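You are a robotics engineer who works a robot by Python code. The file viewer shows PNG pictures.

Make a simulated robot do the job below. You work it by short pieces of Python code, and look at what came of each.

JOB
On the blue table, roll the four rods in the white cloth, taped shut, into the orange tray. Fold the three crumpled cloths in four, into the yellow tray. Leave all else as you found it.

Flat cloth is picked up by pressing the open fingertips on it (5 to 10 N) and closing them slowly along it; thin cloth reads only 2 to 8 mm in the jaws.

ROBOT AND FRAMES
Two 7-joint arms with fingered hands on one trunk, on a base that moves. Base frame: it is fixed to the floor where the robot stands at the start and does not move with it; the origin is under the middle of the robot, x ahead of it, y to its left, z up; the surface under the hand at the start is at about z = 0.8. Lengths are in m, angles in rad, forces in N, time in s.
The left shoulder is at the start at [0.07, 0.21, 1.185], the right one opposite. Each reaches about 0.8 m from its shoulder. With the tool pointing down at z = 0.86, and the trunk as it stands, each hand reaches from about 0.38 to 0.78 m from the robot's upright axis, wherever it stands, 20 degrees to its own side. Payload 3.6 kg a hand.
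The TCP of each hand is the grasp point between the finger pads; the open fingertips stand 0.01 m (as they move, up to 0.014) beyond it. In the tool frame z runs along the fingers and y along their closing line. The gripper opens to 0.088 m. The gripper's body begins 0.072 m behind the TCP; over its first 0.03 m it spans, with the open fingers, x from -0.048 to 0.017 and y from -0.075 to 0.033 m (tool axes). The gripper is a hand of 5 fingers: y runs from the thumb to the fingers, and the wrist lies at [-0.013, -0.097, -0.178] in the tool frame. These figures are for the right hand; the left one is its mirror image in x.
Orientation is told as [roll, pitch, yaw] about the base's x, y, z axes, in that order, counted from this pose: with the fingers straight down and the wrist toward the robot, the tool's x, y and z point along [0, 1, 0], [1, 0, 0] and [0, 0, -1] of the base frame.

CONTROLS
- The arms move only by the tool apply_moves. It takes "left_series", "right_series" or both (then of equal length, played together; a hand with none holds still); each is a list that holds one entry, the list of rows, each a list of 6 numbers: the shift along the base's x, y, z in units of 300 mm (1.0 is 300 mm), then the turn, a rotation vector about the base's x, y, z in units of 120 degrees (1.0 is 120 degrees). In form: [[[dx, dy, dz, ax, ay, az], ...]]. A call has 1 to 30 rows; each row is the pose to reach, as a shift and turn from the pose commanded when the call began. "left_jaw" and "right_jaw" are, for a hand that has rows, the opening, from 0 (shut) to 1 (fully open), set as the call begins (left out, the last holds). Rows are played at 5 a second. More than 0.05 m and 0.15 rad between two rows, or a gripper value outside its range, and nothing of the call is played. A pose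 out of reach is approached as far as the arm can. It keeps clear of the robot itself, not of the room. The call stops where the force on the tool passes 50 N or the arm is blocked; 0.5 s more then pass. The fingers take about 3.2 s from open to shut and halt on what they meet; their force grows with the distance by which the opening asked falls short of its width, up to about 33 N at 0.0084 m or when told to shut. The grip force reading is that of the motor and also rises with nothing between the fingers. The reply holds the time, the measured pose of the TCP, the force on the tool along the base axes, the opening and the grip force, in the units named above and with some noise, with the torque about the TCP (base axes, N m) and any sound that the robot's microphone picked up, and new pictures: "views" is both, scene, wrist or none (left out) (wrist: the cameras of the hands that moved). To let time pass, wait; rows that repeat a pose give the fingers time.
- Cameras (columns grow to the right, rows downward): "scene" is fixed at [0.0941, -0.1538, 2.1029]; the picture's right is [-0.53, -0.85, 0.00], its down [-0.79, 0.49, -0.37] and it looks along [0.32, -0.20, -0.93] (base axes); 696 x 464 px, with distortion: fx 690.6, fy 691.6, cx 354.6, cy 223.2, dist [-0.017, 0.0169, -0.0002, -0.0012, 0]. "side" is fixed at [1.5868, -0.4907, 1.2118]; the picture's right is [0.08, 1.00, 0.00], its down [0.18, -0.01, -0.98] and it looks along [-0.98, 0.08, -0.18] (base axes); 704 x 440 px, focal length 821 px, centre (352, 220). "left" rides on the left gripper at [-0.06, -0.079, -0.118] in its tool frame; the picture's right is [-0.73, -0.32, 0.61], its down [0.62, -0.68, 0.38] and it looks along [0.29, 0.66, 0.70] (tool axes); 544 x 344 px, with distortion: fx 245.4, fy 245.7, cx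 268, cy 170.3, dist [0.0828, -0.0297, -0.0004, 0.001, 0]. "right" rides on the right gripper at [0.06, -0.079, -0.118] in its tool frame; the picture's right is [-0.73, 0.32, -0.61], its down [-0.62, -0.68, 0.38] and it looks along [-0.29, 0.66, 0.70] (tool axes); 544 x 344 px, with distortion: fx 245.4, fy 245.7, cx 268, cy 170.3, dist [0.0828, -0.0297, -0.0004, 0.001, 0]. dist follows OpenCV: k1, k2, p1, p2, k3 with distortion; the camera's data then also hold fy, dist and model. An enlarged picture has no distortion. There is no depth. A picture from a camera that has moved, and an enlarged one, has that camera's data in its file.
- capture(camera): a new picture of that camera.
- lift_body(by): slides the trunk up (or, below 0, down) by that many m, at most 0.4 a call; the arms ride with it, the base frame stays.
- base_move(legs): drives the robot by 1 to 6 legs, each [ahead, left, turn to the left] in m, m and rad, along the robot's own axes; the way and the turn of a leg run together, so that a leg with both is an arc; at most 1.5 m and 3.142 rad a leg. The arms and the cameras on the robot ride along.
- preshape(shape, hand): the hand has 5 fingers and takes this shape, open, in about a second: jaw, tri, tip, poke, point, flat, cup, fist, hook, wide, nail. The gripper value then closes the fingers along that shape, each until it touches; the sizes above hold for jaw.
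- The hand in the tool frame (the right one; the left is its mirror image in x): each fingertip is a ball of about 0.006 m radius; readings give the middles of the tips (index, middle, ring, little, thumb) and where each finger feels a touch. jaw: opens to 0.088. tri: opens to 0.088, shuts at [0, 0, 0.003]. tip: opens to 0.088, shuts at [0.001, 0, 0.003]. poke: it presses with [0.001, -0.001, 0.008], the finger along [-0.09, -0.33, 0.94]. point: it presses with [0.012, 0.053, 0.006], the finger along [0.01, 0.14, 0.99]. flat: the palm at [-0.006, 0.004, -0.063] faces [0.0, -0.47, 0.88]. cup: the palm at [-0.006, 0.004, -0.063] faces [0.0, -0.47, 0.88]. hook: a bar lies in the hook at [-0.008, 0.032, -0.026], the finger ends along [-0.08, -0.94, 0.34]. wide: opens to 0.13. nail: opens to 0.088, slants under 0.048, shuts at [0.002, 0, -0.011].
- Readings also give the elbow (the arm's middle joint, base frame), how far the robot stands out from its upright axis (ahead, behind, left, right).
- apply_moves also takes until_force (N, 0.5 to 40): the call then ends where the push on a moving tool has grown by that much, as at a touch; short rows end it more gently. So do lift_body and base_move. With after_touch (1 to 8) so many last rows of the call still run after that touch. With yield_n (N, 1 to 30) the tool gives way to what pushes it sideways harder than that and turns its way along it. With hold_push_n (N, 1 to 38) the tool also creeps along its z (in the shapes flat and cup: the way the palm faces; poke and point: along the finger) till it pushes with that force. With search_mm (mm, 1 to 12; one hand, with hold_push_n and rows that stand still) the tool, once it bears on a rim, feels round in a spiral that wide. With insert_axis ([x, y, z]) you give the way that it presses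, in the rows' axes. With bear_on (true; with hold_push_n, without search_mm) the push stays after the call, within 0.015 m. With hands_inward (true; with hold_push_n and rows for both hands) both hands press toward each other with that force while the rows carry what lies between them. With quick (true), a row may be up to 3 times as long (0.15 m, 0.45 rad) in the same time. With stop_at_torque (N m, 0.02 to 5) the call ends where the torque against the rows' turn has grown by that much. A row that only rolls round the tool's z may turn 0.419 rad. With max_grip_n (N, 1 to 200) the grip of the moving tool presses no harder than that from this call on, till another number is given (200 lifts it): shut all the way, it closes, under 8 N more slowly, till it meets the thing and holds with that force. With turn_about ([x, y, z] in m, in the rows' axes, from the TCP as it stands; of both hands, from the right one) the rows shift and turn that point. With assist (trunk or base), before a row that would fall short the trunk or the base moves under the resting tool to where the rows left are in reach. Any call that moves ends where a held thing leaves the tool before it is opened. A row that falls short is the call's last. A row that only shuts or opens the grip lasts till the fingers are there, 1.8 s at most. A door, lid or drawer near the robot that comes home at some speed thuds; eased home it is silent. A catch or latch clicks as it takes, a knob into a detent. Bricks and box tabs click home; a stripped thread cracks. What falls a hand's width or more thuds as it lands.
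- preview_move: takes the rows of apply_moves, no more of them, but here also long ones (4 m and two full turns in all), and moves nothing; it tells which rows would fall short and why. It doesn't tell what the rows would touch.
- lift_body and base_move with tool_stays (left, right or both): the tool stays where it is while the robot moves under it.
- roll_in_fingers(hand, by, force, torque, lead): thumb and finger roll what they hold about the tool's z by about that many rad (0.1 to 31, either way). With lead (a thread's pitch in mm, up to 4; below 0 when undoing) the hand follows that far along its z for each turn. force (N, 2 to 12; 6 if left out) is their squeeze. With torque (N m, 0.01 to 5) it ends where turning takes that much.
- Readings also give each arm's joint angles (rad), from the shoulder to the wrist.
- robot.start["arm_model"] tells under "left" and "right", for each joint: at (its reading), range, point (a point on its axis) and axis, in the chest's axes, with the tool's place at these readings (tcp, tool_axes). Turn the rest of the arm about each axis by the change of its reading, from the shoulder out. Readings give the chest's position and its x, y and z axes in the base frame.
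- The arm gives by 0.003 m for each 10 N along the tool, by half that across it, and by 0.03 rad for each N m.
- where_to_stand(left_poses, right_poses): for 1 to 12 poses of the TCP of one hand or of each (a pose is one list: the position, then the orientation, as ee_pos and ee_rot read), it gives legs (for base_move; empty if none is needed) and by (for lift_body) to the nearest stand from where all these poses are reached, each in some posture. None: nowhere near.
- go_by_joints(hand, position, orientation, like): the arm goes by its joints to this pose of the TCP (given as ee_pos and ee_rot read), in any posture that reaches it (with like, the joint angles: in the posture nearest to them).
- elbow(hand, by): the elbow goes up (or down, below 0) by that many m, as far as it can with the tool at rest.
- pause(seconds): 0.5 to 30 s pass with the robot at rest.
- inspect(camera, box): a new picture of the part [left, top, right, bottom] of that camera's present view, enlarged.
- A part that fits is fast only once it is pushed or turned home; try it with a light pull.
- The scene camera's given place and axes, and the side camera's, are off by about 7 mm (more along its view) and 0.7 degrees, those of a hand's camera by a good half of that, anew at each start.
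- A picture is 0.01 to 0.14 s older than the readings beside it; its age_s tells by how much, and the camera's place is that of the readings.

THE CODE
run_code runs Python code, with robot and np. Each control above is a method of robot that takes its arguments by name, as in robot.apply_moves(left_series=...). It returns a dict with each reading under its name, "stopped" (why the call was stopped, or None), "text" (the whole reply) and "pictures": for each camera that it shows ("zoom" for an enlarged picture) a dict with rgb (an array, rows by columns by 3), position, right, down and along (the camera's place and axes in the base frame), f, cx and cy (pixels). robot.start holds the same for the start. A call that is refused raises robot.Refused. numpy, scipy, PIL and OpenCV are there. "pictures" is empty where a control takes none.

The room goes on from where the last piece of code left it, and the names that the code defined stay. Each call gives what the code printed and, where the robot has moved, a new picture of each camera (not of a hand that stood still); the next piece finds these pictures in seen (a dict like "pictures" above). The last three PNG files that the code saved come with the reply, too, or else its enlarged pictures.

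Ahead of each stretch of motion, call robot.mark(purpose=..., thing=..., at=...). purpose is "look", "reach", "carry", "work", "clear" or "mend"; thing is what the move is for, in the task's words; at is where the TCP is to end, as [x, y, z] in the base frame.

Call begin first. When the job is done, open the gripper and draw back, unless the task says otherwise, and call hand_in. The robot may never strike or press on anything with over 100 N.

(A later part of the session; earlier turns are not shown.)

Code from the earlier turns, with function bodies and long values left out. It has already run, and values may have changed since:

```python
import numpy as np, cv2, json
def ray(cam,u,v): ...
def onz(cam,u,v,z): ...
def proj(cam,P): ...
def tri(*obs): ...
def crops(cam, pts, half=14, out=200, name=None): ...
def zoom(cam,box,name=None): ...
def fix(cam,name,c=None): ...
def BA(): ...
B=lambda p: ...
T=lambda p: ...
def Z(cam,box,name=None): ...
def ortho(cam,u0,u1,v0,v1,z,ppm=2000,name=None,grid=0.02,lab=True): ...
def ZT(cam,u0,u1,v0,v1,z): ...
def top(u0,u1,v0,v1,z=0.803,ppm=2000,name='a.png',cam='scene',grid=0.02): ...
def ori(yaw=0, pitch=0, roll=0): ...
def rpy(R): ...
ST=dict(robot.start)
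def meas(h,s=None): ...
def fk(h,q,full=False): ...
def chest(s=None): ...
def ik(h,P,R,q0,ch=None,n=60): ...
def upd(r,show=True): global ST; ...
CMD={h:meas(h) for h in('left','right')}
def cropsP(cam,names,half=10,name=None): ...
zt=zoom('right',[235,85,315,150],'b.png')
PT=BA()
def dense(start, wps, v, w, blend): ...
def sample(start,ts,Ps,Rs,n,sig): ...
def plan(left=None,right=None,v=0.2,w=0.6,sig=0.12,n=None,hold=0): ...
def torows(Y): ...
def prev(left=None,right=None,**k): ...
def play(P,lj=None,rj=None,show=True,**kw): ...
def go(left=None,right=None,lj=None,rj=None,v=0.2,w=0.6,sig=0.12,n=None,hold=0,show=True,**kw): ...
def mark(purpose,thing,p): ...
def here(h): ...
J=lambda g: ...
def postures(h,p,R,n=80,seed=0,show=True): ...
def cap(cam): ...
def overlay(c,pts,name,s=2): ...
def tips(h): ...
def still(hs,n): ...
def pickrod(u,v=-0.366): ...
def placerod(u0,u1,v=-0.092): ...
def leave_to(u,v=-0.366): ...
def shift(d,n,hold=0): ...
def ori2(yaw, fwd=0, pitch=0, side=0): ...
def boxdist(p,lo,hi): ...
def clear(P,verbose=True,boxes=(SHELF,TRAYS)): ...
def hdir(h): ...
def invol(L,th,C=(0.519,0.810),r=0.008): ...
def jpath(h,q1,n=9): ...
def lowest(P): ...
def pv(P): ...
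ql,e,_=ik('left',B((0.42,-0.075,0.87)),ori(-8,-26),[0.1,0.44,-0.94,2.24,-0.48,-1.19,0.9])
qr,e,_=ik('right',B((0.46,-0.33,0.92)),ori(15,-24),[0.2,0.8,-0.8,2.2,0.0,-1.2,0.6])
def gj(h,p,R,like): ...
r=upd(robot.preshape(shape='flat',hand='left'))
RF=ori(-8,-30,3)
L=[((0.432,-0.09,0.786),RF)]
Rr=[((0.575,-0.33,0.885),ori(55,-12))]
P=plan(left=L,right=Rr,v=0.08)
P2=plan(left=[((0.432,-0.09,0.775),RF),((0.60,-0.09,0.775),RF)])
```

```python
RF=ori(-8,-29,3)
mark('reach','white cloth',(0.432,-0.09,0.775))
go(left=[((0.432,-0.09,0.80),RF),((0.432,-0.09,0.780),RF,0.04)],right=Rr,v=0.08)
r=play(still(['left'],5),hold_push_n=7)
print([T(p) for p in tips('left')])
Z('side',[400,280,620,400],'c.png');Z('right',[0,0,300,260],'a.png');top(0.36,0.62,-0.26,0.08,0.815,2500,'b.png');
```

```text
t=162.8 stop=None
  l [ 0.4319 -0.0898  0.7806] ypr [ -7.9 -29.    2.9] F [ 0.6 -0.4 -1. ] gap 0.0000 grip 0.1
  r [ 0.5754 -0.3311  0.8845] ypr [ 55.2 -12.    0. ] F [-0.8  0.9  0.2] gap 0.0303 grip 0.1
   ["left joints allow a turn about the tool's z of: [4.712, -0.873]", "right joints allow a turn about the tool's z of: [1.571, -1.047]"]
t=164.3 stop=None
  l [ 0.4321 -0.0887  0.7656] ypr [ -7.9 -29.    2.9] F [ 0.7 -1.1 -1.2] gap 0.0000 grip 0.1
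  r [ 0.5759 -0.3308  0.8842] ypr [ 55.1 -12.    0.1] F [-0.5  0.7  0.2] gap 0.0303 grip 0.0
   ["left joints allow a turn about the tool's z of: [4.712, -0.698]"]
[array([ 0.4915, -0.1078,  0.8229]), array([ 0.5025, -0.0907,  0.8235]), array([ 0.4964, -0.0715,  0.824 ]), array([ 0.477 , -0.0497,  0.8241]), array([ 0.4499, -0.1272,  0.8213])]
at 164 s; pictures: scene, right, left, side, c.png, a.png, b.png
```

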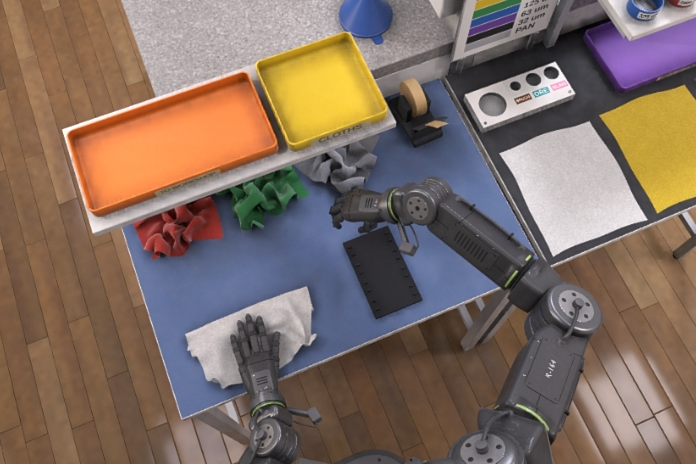

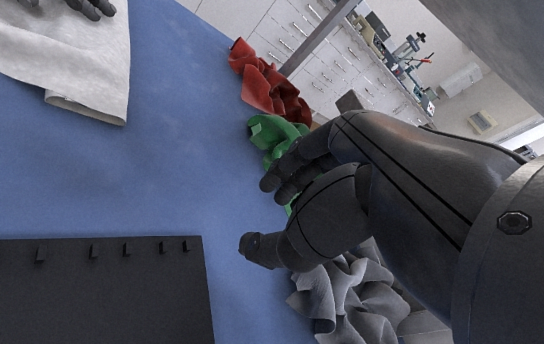

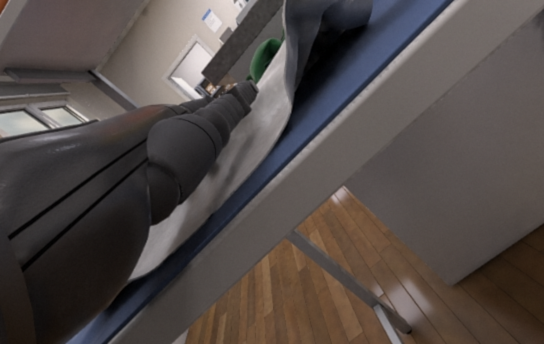

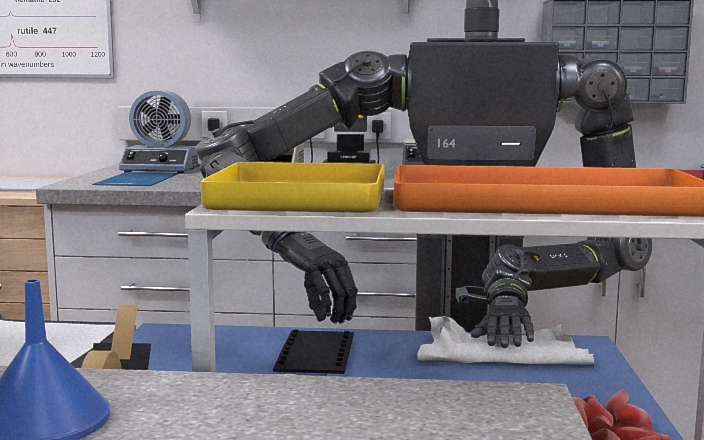

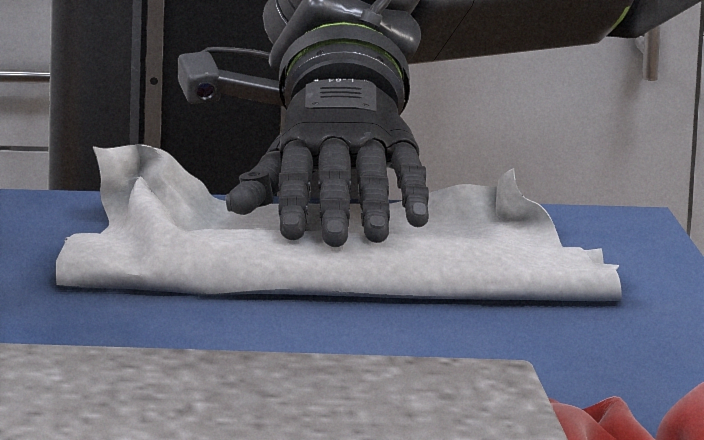

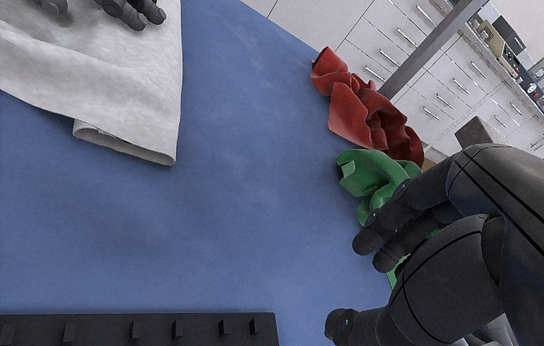

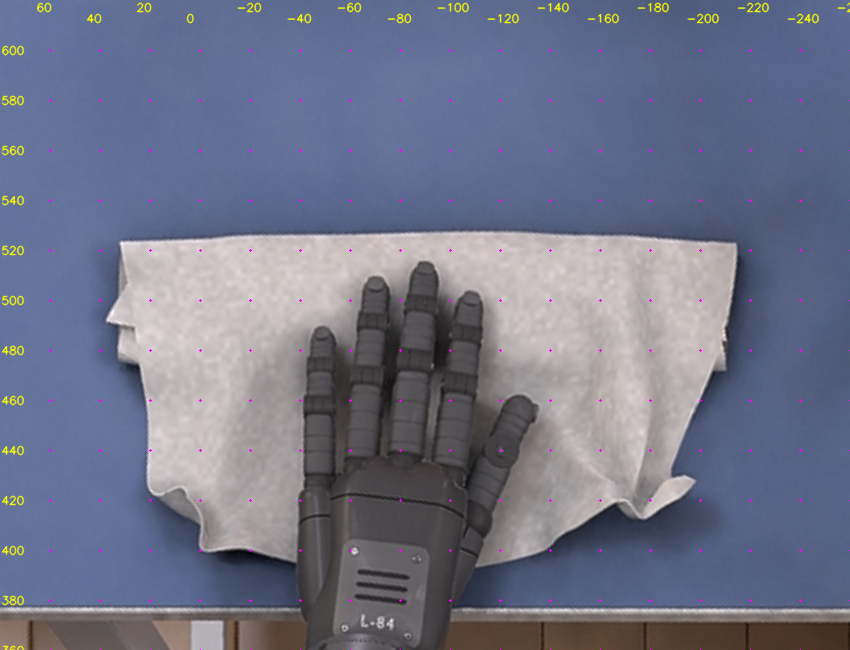

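```python
r=upd(robot.pause(seconds=0.5));print(r['text'][:700])
```

```text
t=164.8 stop=None
  l [ 0.432  -0.0891  0.765 ] ypr [ -7.9 -29.    2.9] F [ 0.7 -0.9 -1.8] gap 0.0000 grip 0.1
  r [ 0.576  -0.3309  0.8843] ypr [ 55.1 -12.    0.1] F [-0.8  0.9  0.4] gap 0.0303 grip 0.0
clock: 164.8
left_ee_pos: [0.4119, -0.1578, 0.765]
left_ee_rot: [0.051, -0.506, -0.3]
left_ft_force: [0.5, -1.0, -1.8]
left_mean force: [0.54, -1.15, -1.41]
left_ft_torque: [-0.04, -0.15, 0.1]
left_finger_gap: 0.0
left_grip_force: 0.1
left_shape: flat
left_fingertips: [[-0.0098, 0.0815, -0.0209], [0.0085, 0.0893, -0.0163], [0.0269, 0.0819, -0.02], [0.0463, 0.0626, -0.0299], [-0.0338, 0.047, -0.0394]]
left_joint angles: [-0.054, 0.269, -0.883, 1.88, -0.859, -0.932, 1.093]
left_elbow: [0.106, 0.153, 0.885]
right_ee_pos: [0.5149, -0.4197, 0.8843]
right_ee_rot: [0.002, -0.209, 0.799]
right_ft_force: [-0.6, 1.0, 0.4]
right_mean force: [-0.45, 1.08, 0.28]
right_ft_torque: [-0.12, -0.04, -0.09]
rig
at 165 s; pictures: scene, side
```

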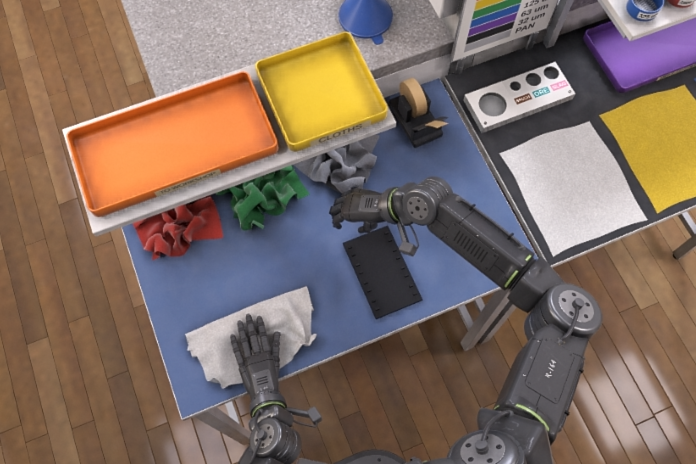

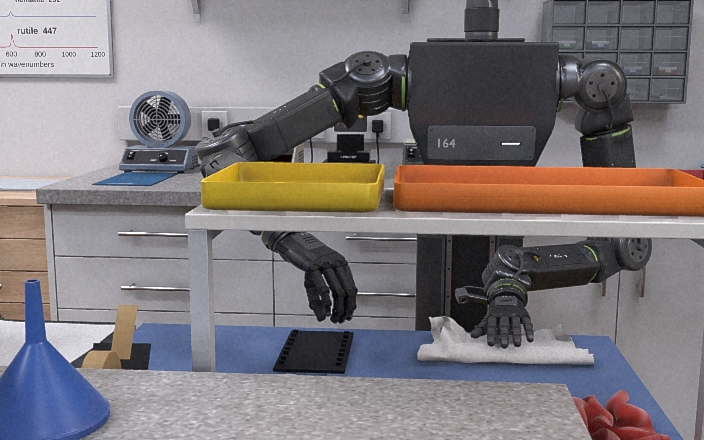

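```python
RF=ori(-8,-26,2)
mark('work','white cloth',(0.49,-0.09,0.767))
go(left=[((0.429,-0.09,0.768),RF)],v=0.02,sig=0.05,show=False)
Y=np.vstack([np.zeros((3,6)),shift(B([0.06,0,0]),9,1)])
r=play({'left':Y},hold_push_n=7)
print([T(p) for p in tips('left')])
Z('side',[400,280,620,400],'c.png');Z('right',[0,0,300,200],'a.png');top(0.36,0.62,-0.26,0.08,0.815,2500,'b.png');
```

```text
t=168.8 stop=None
  l [ 0.489  -0.0907  0.7626] ypr [ -7.9 -26.9   1.7] F [ 0.8 -0.3  7.9] gap 0.0806 grip 0.0
  r [ 0.5754 -0.3308  0.8846] ypr [ 55.1 -12.1   0.1] F [-0.8  1.   0.3] gap 0.0303 grip 0.1
   ["left joints allow a turn about the tool's z of: [1.745, -0.698]"]
[array([ 0.5504, -0.1097,  0.8178]), array([ 0.5604, -0.0936,  0.8182]), array([ 0.5557, -0.0734,  0.8182]), array([ 0.5358, -0.0516,  0.8198]), array([ 0.5086, -0.1285,  0.8203])]
at 170 s; pictures: scene, left, side, c.png, a.png, b.png
```

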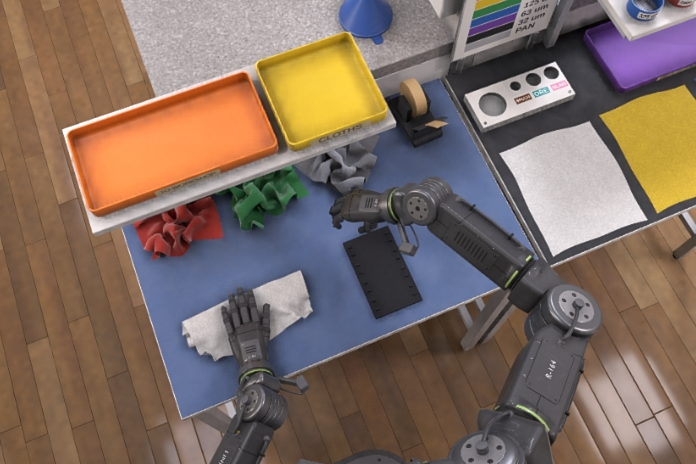

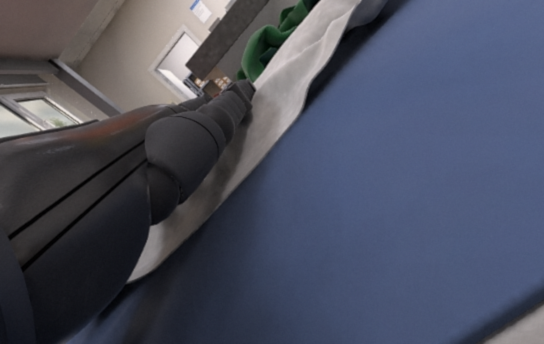

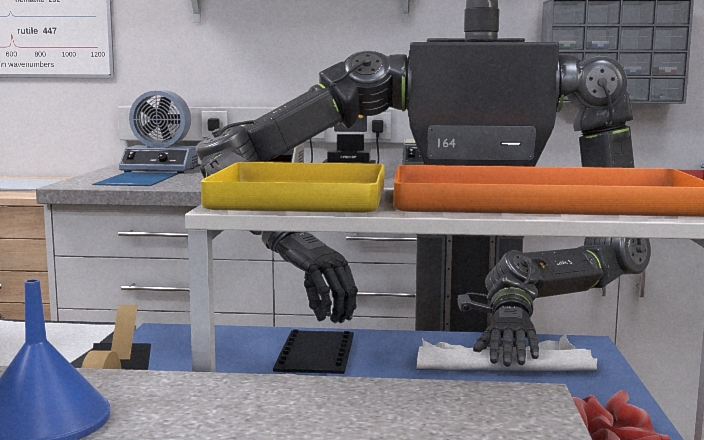

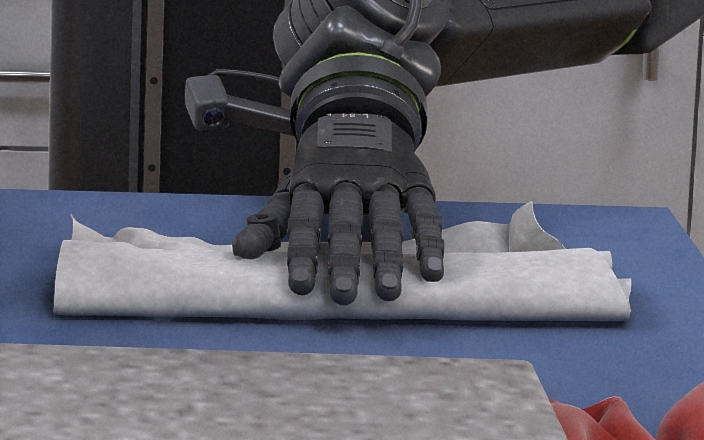

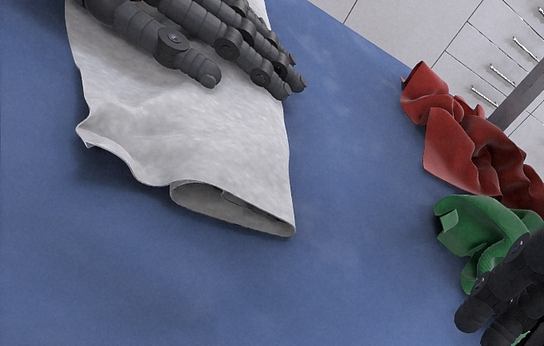

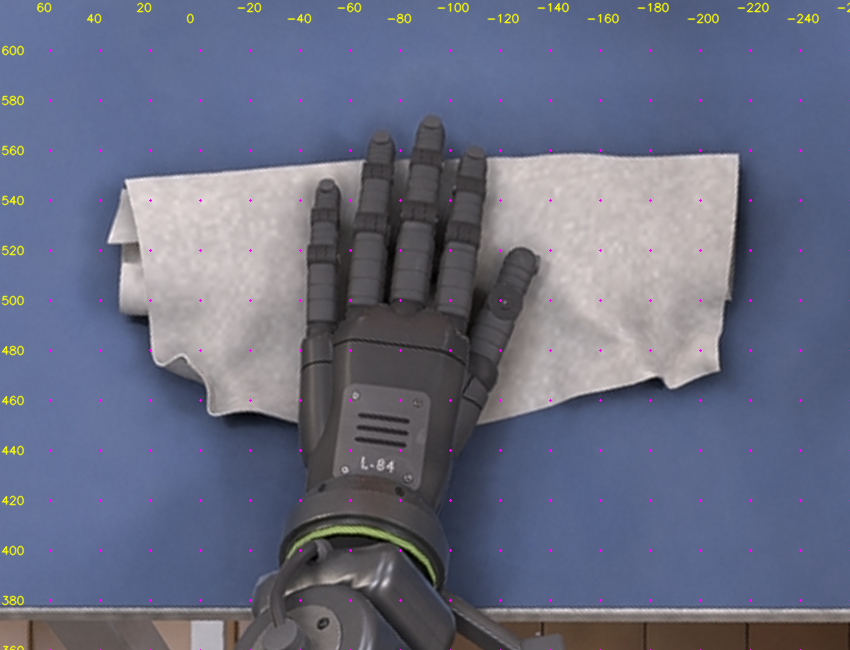

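```python
mark('work','white cloth',(0.56,-0.09,0.765))
p=here('left')
P=plan(left=[((p[0]+0.07,p[1],p[2]+0.001),ori(-11,-25,2))],v=0.04,sig=0.08,hold=1)
r=play(P,hold_push_n=6)
print([T(p) for p in tips('left')])
Z('side',[400,280,620,400],'c.png');Z('right',[0,0,300,200],'a.png');top(0.40,0.68,-0.26,0.08,0.815,2500,'b.png');
```

```text
t=172.5 stop=None
  l [ 0.5581 -0.0907  0.7648] ypr [-10.9 -25.5   1.3] F [-1.5  1.4  7. ] gap 0.0000 grip 0.1
  r [ 0.5755 -0.3307  0.8847] ypr [ 55.1 -12.1   0.1] F [-0.9  1.1  0.4] gap 0.0303 grip 0.0
   ["left joints allow a turn about the tool's z of: [1.222, -0.524]"]
[array([ 0.6197, -0.113 ,  0.8185]), array([ 0.6312, -0.0969,  0.8173]), array([ 0.627 , -0.0771,  0.8187]), array([ 0.6084, -0.0542,  0.8207]), array([ 0.5756, -0.13  ,  0.8206])]
at 173 s; pictures: scene, left, side, c.png, a.png, b.png
```

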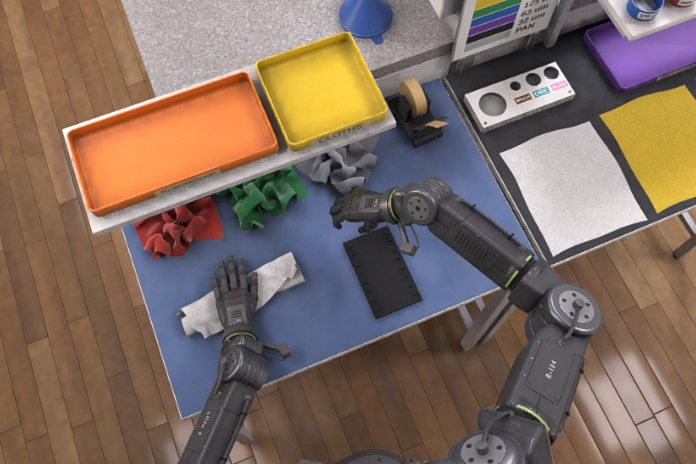

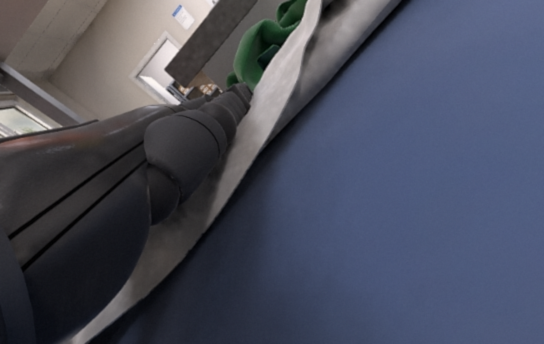

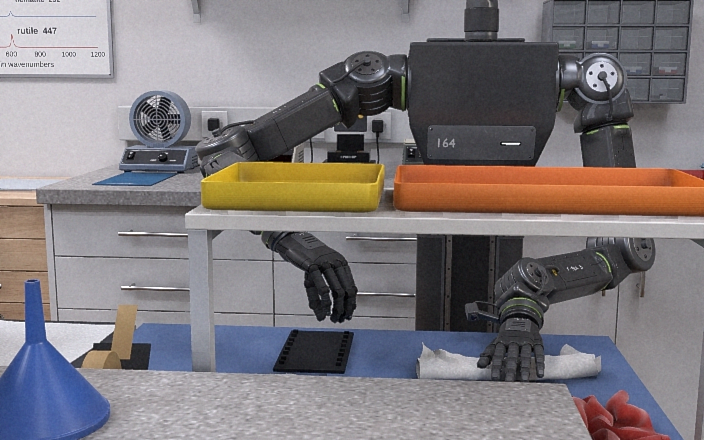

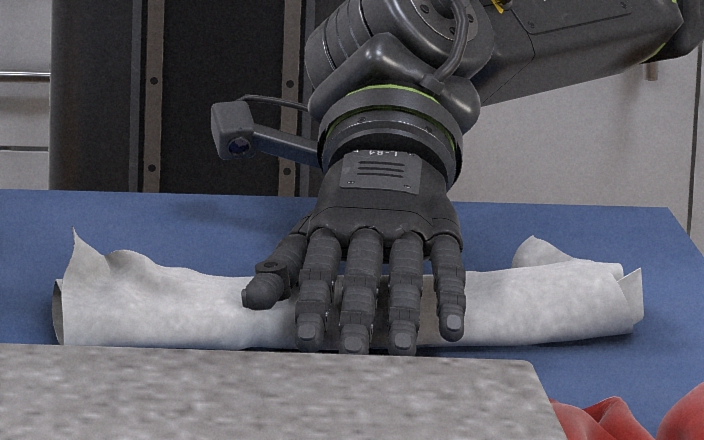

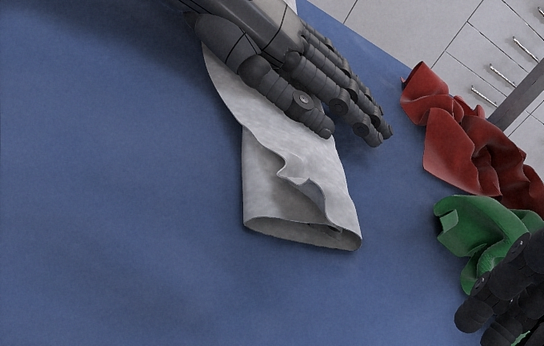

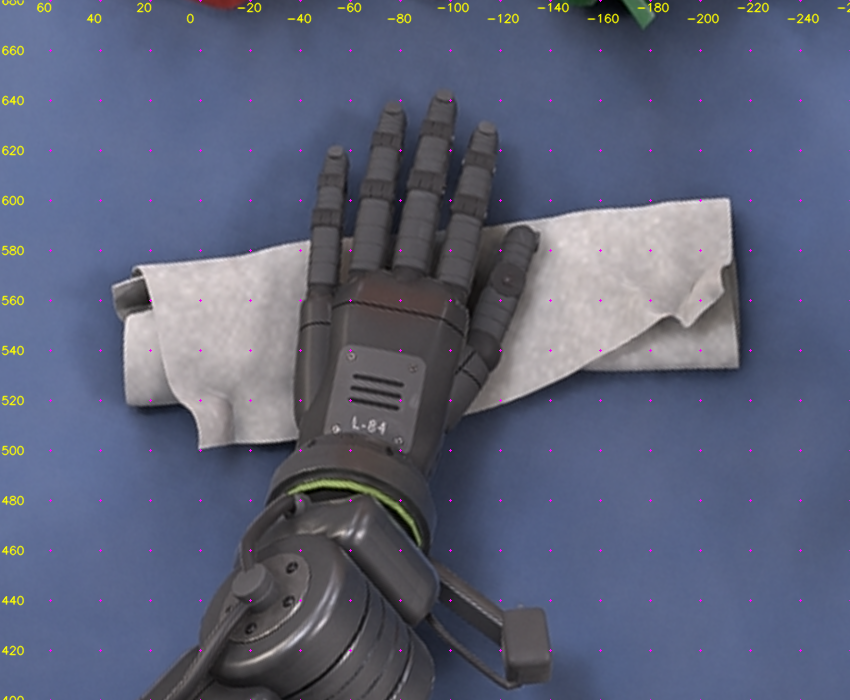

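```python
ts=Z('scene',[405,100,465,145],'a.png');td=Z('side',[90,295,170,375],'b.png')
ztf=fix(zt,'right')
print(PT['tapeR'])
```

```text
[ 0.5875 -0.6899  0.9258]
at 174 s; pictures: a.png, b.png
```

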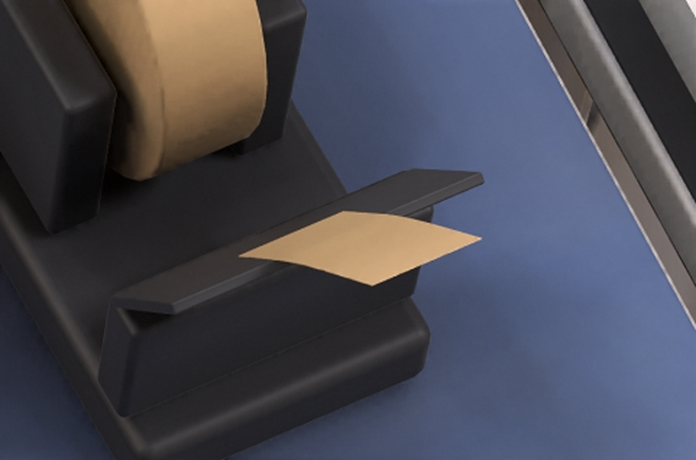

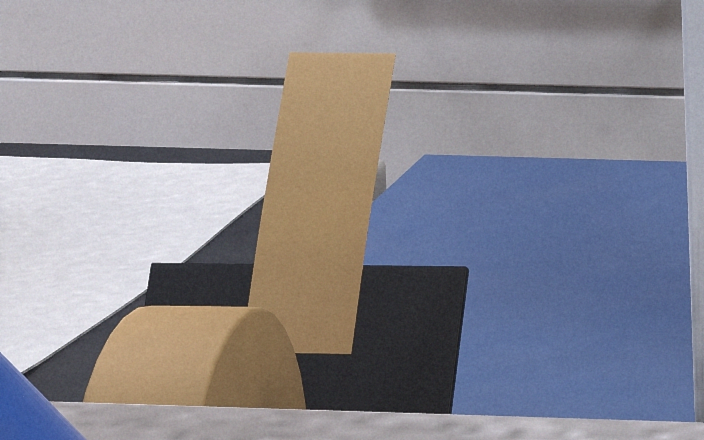

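```python
TP={}
for n,a,b in[('topR',(482,238),(290,53)),('topL',(372,286),(397,54)),('botL',(239,256),(352,353)),('botR',(343,211),(243,351)),('barL',(172,308),(468,267)),('barR',(483,175),(151,263))]:
    p,e=tri((ts,*a),(td,*b));TP[n]=T(p);print(n,T(p),e)
print(np.linalg.norm(TP['topL']-TP['botL']),np.linalg.norm(TP['topL']-TP['topR']))
```

```text
topR [ 0.6912 -0.5859  0.9255] [0.0002, 0.0002]
topL [ 0.6898 -0.5618  0.9254] [0.0001, 0.0001]
botL [ 0.7327 -0.5598  0.8708] [0.0001, 0.0001]
botR [ 0.734  -0.5835  0.871 ] [0.0001, 0.0001]
barL [ 0.7195 -0.5375  0.8863] [0.0001, 0.0001]
barR [ 0.7231 -0.6073  0.8865] [0.0, 0.0]
0.06949201465759651 0.024079852688357974
at 174 s; pictures: none, as the robot has not moved
```

```python
mark('work','white cloth',(0.535,-0.062,0.765))
p=here('left')
go(left=[((p[0],p[1],0.785),ori(-10,-25,2),0.05),((0.482,-0.062,0.787),ori(-4,-26,1),0.11),((0.482,-0.062,0.769),None,0.04)],sig=0.1,show=False)
top(0.40,0.68,-0.26,0.08,0.815,2500,'a.png');
p=here('left')
P=plan(left=[((p[0]+0.055,p[1],p[2]),ori(-7,-25.5,1))],v=0.04,sig=0.08,hold=1)
P['left']=np.vstack([np.zeros((3,6)),P['left']])
r=play(P,hold_push_n=7)
print([T(p) for p in tips('left')])
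Z('right',[0,0,300,200],'c.png');top(0.40,0.68,-0.26,0.08,0.815,2500,'b.png');
```

```text
t=179.2 stop=None
  l [ 0.5377 -0.0612  0.7636] ypr [ -6.7 -26.6   1.1] F [1.  1.1 7.5] gap 0.0000 grip 0.1
  r [ 0.5754 -0.3307  0.8846] ypr [ 55.1 -12.1   0.1] F [-0.5  1.4  0.4] gap 0.0303 grip 0.1
   ["left joints allow a turn about the tool's z of: [1.571, -0.698]"]
[array([ 0.5987, -0.079 ,  0.8188]), array([ 0.6091, -0.061 ,  0.8161]), array([ 0.6058, -0.0415,  0.8207]), array([ 0.5856, -0.0214,  0.8187]), array([ 0.5588, -0.0986,  0.8209])]
at 180 s; pictures: scene, left, side, a.png, c.png, b.png
```

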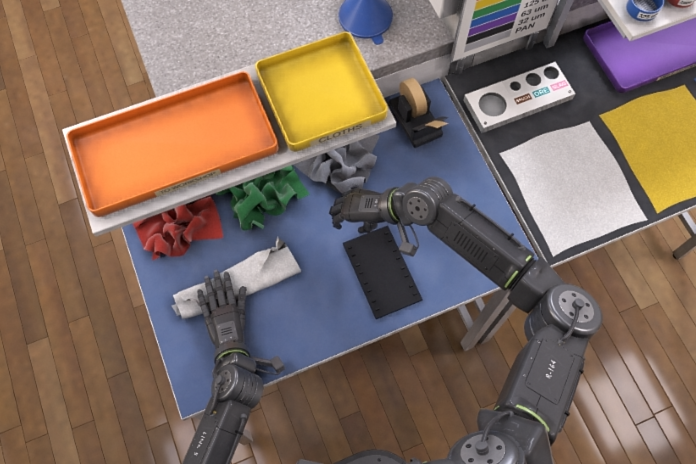

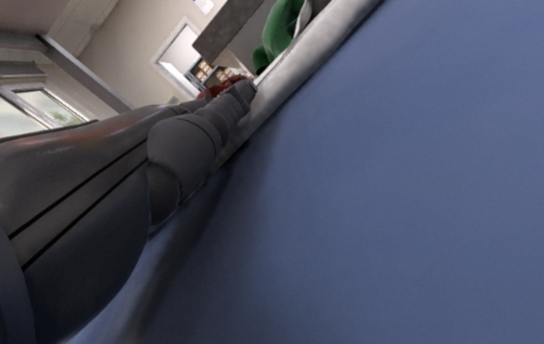

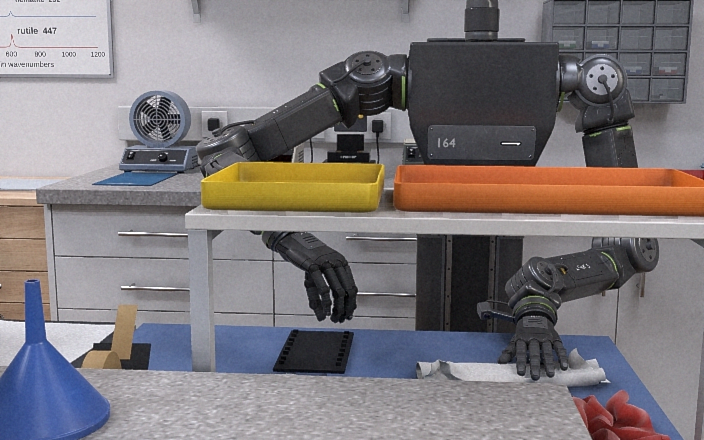

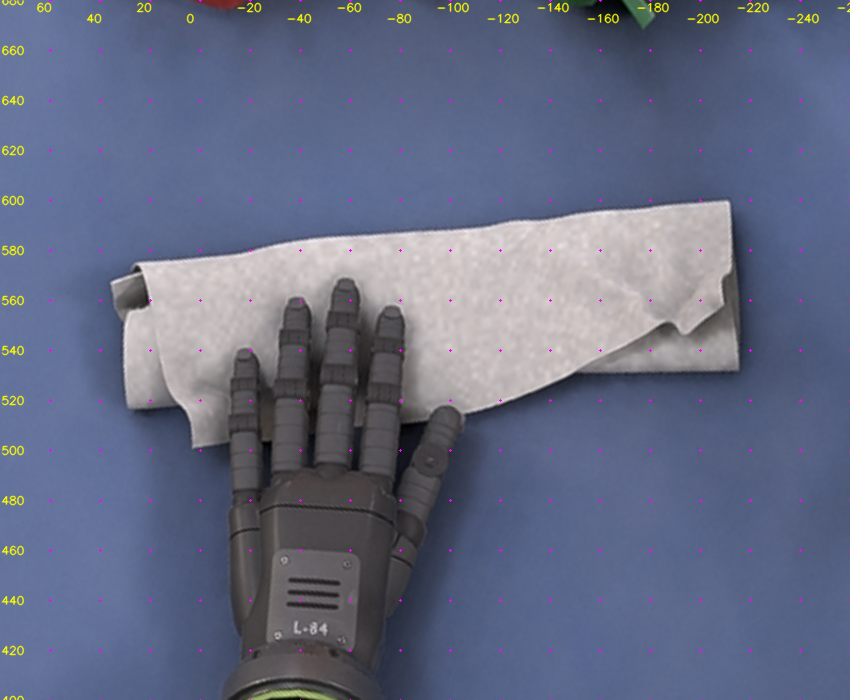

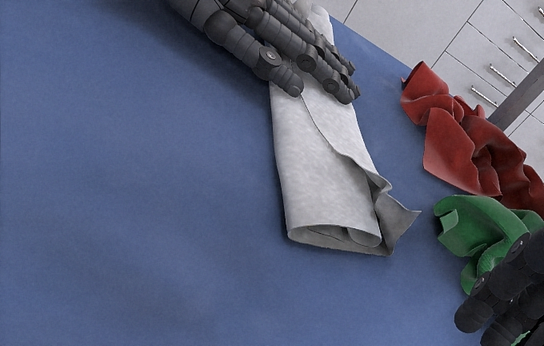

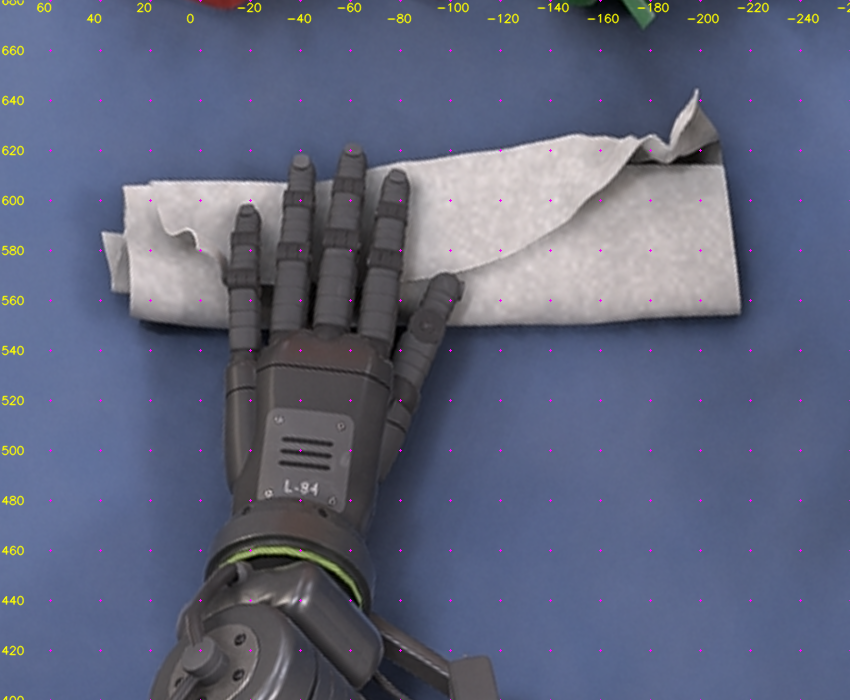

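```python
dT=(TP['botL']+TP['botR']-TP['topL']-TP['topR']);dT/=np.linalg.norm(dT);topc=(TP['topL']+TP['topR'])/2
RTAPE=ori(3,-40);G=topc+dT*0.007+[0,0.002,0];print(dT,G)
MID=np.array([0.0085,0.0893,-0.0163])
def tcp_for(pt,R,off): return np.array(pt)-T(R@np.array(off))
RL=ori(-85,-10,0)
p=here('left')
L=[((p[0],p[1],0.79),ori(-7,-24,1),0.06),(tcp_for((0.607,-0.06,0.875),ori(-45,-15),MID),ori(-45,-15)),(tcp_for((0.605,-0.065,0.862),RL,MID),RL)]
Rr=[((0.585,-0.44,0.925),ori(28,-25)),(G-dT*0.06,RTAPE),(G-dT*0.022,RTAPE,0.06)]
P=plan(left=L,right=Rr,v=0.14);pv(P)
```

```text
[ 0.6173  0.0323 -0.7861] [ 0.6949 -0.5716  0.92  ]
['every row is in reach'] 16
left shelf clearance (np.float64(0.059), 15, 0) ik err 0.0002 q [ 1.01  0.52 -1.16  1.01  1.91 -1.09 -1.33] elbow [0.3198 0.2394 1.0484]
right shelf clearance (np.float64(0.055), 6, 5) ik err 0.0002 q [ 0.64  0.98 -0.63  1.15  1.74 -0.16 -0.65] elbow [ 0.2067 -0.5563  1.0538]
hands apart 0.234 0
left table clearance (np.float64(-0.023), 0, 5)
right table clearance (np.float64(0.09), 0, 5)
at 180 s; pictures: scene, side
```

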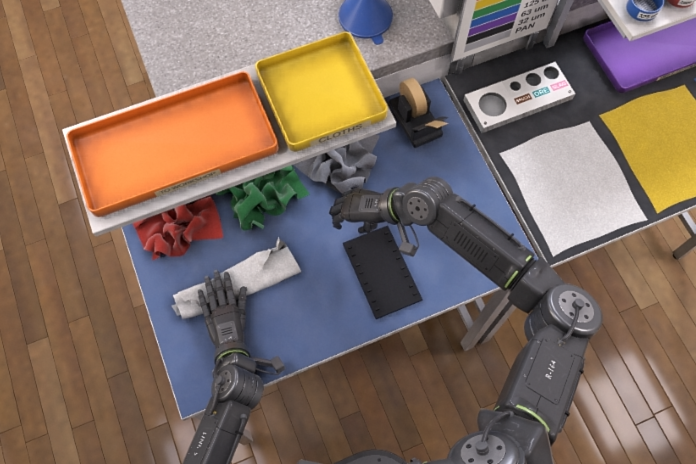

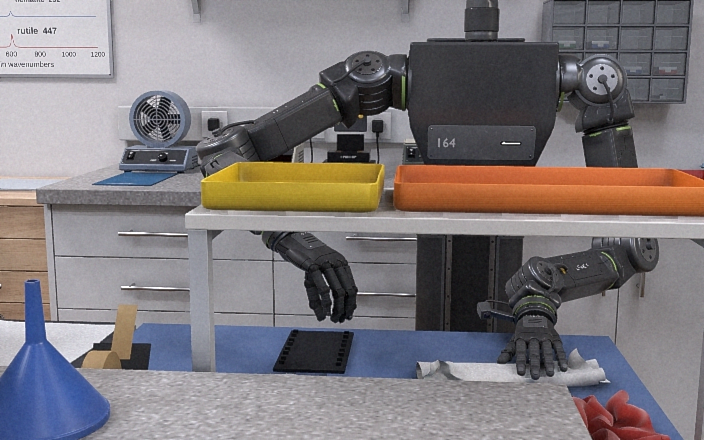

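```python
mark('reach','tape',G)
play(P)
c=Z('right',[170,110,390,300]);overlay(c,[B(TP[k]) for k in TP]+list(tips('right')),'a.png',1.5)
top(0.50,0.68,-0.26,0.08,0.817,2500,'b.png');Z('side',[60,260,220,380],'c.png');
```

```text
t=184.8 stop=None
  l [0.5891 0.0192 0.8261] ypr [-85.   -9.9   0. ] F [-0.5 -0.7 -0.7] gap 0.0000 grip 0.0
  r [ 0.682  -0.5724  0.9376] ypr [  2.9 -40.    0.3] F [-1.5  1.1  0.3] gap 0.0303 grip 0.1
   ["left joints allow a turn about the tool's z of: [0.349, -0.698]", "right joints allow a turn about the tool's z of: [0.0, 0.0]"]
at 185 s; pictures: scene, right, left, side, a.png, b.png, c.png
```

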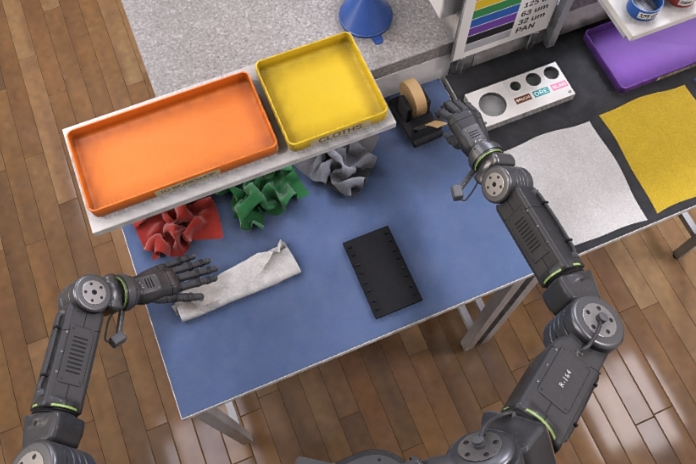

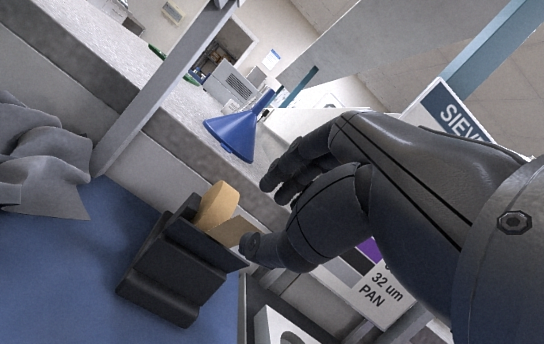

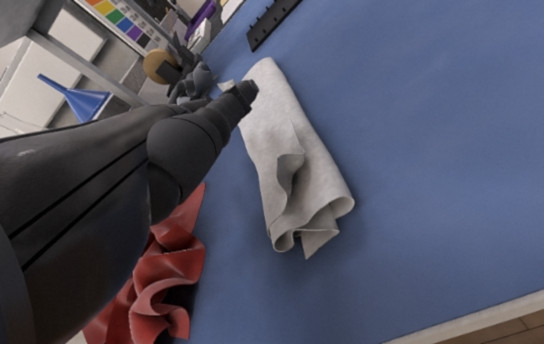

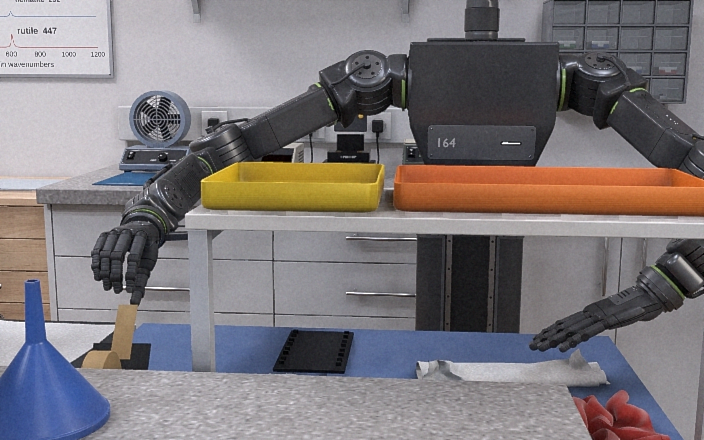

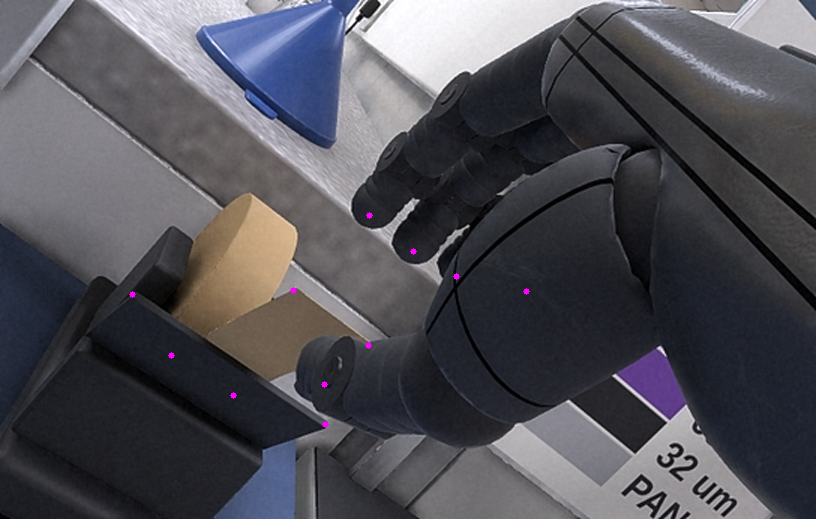

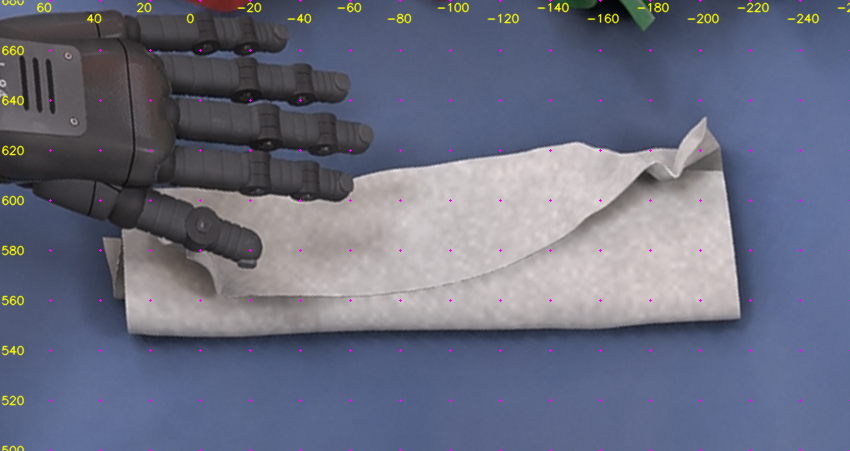

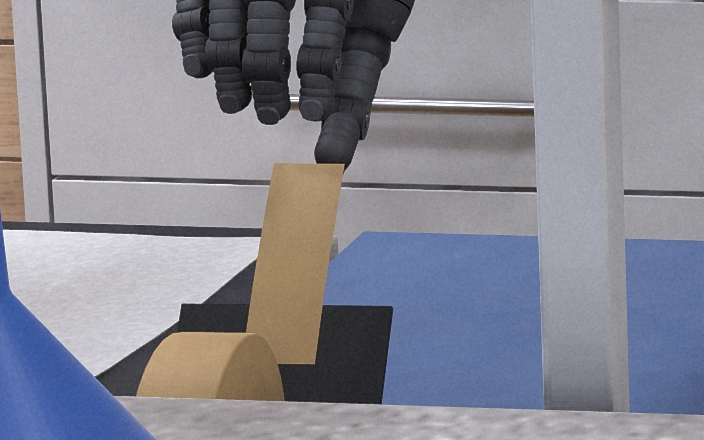

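```python
go(right=[(G+dT*0.001,RTAPE,0.04)],sig=0.08,show=False)
r=play(still(['right'],5),rj=0,max_grip_n=10)
print(ST['right_fingertips'])
Z('right',[170,110,390,300],'a.png');Z('side',[60,260,220,380],'c.png');
```

```text
t=188.3 stop=None
  l [0.5892 0.0192 0.826 ] ypr [-85.   -9.9   0. ] F [-0.5 -0.8 -0.8] gap 0.0000 grip 0.0
  r [ 0.6957 -0.5717  0.9199] ypr [  2.9 -40.    0.2] F [-0.7  1.7  0.5] gap 0.0000 grip 9.7
   ["right joints allow a turn about the tool's z of: [0.0, -0.698]"]
[[0.0023, 0.0024, 0.0043], [-0.0095, -0.0017, 0.0045], [-0.023, -0.0009, -0.0006], [-0.0352, 0.0006, -0.0096], [-0.0017, -0.0049, 0.0029]]
at 188 s; pictures: scene, right, side, a.png, c.png
```

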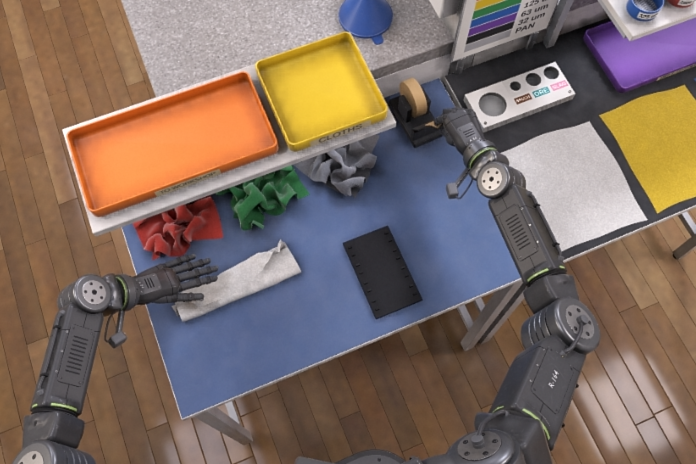

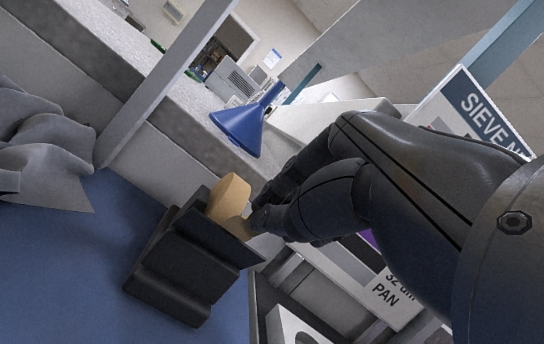

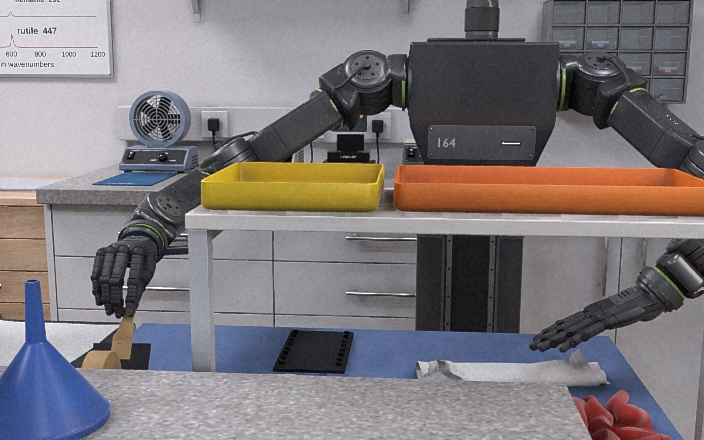

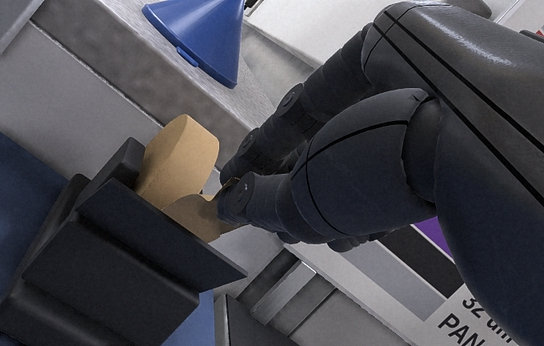

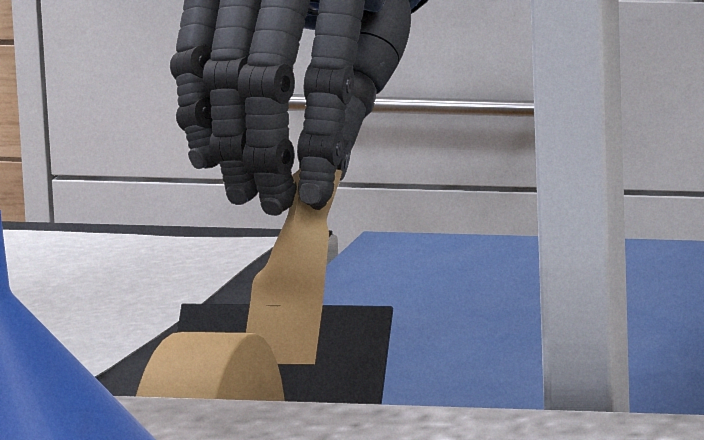

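```python
mark('work','tape',G+[0.022,0,0.045])
p=here('right')
r=go(right=[(p+[0.012,0,0.006],ori(3,-33)),(p+[0.022,0,0.012],ori(3,-25)),(p+[0.028,0,0.045],ori(3,-22))],v=0.022,sig=0.1,until_force=8)
print(ST['right_fingertips'])
Z('right',[150,130,370,320],'a.png');Z('side',[60,240,220,380],'c.png');Z('scene',[380,70,480,155],'b.png');
```

```text
t=191.7 stop=None
  l [0.5892 0.0192 0.8259] ypr [-85.   -9.9   0. ] F [-0.4 -0.7 -0.8] gap 0.0000 grip 0.0
  r [ 0.7237 -0.5717  0.964 ] ypr [  3.3 -22.   -0.1] F [-0.7  0.4 -0.2] gap 0.0000 grip 10.3
   ["right joints allow a turn about the tool's z of: [0.0, 0.0]"]
[[0.0032, 0.0047, 0.0037], [-0.0095, -0.0017, 0.0045], [-0.023, -0.0009, -0.0006], [-0.0352, 0.0006, -0.0096], [-0.0017, -0.0049, 0.0029]]
at 192 s; pictures: scene, right, side, a.png, c.png, b.png
```

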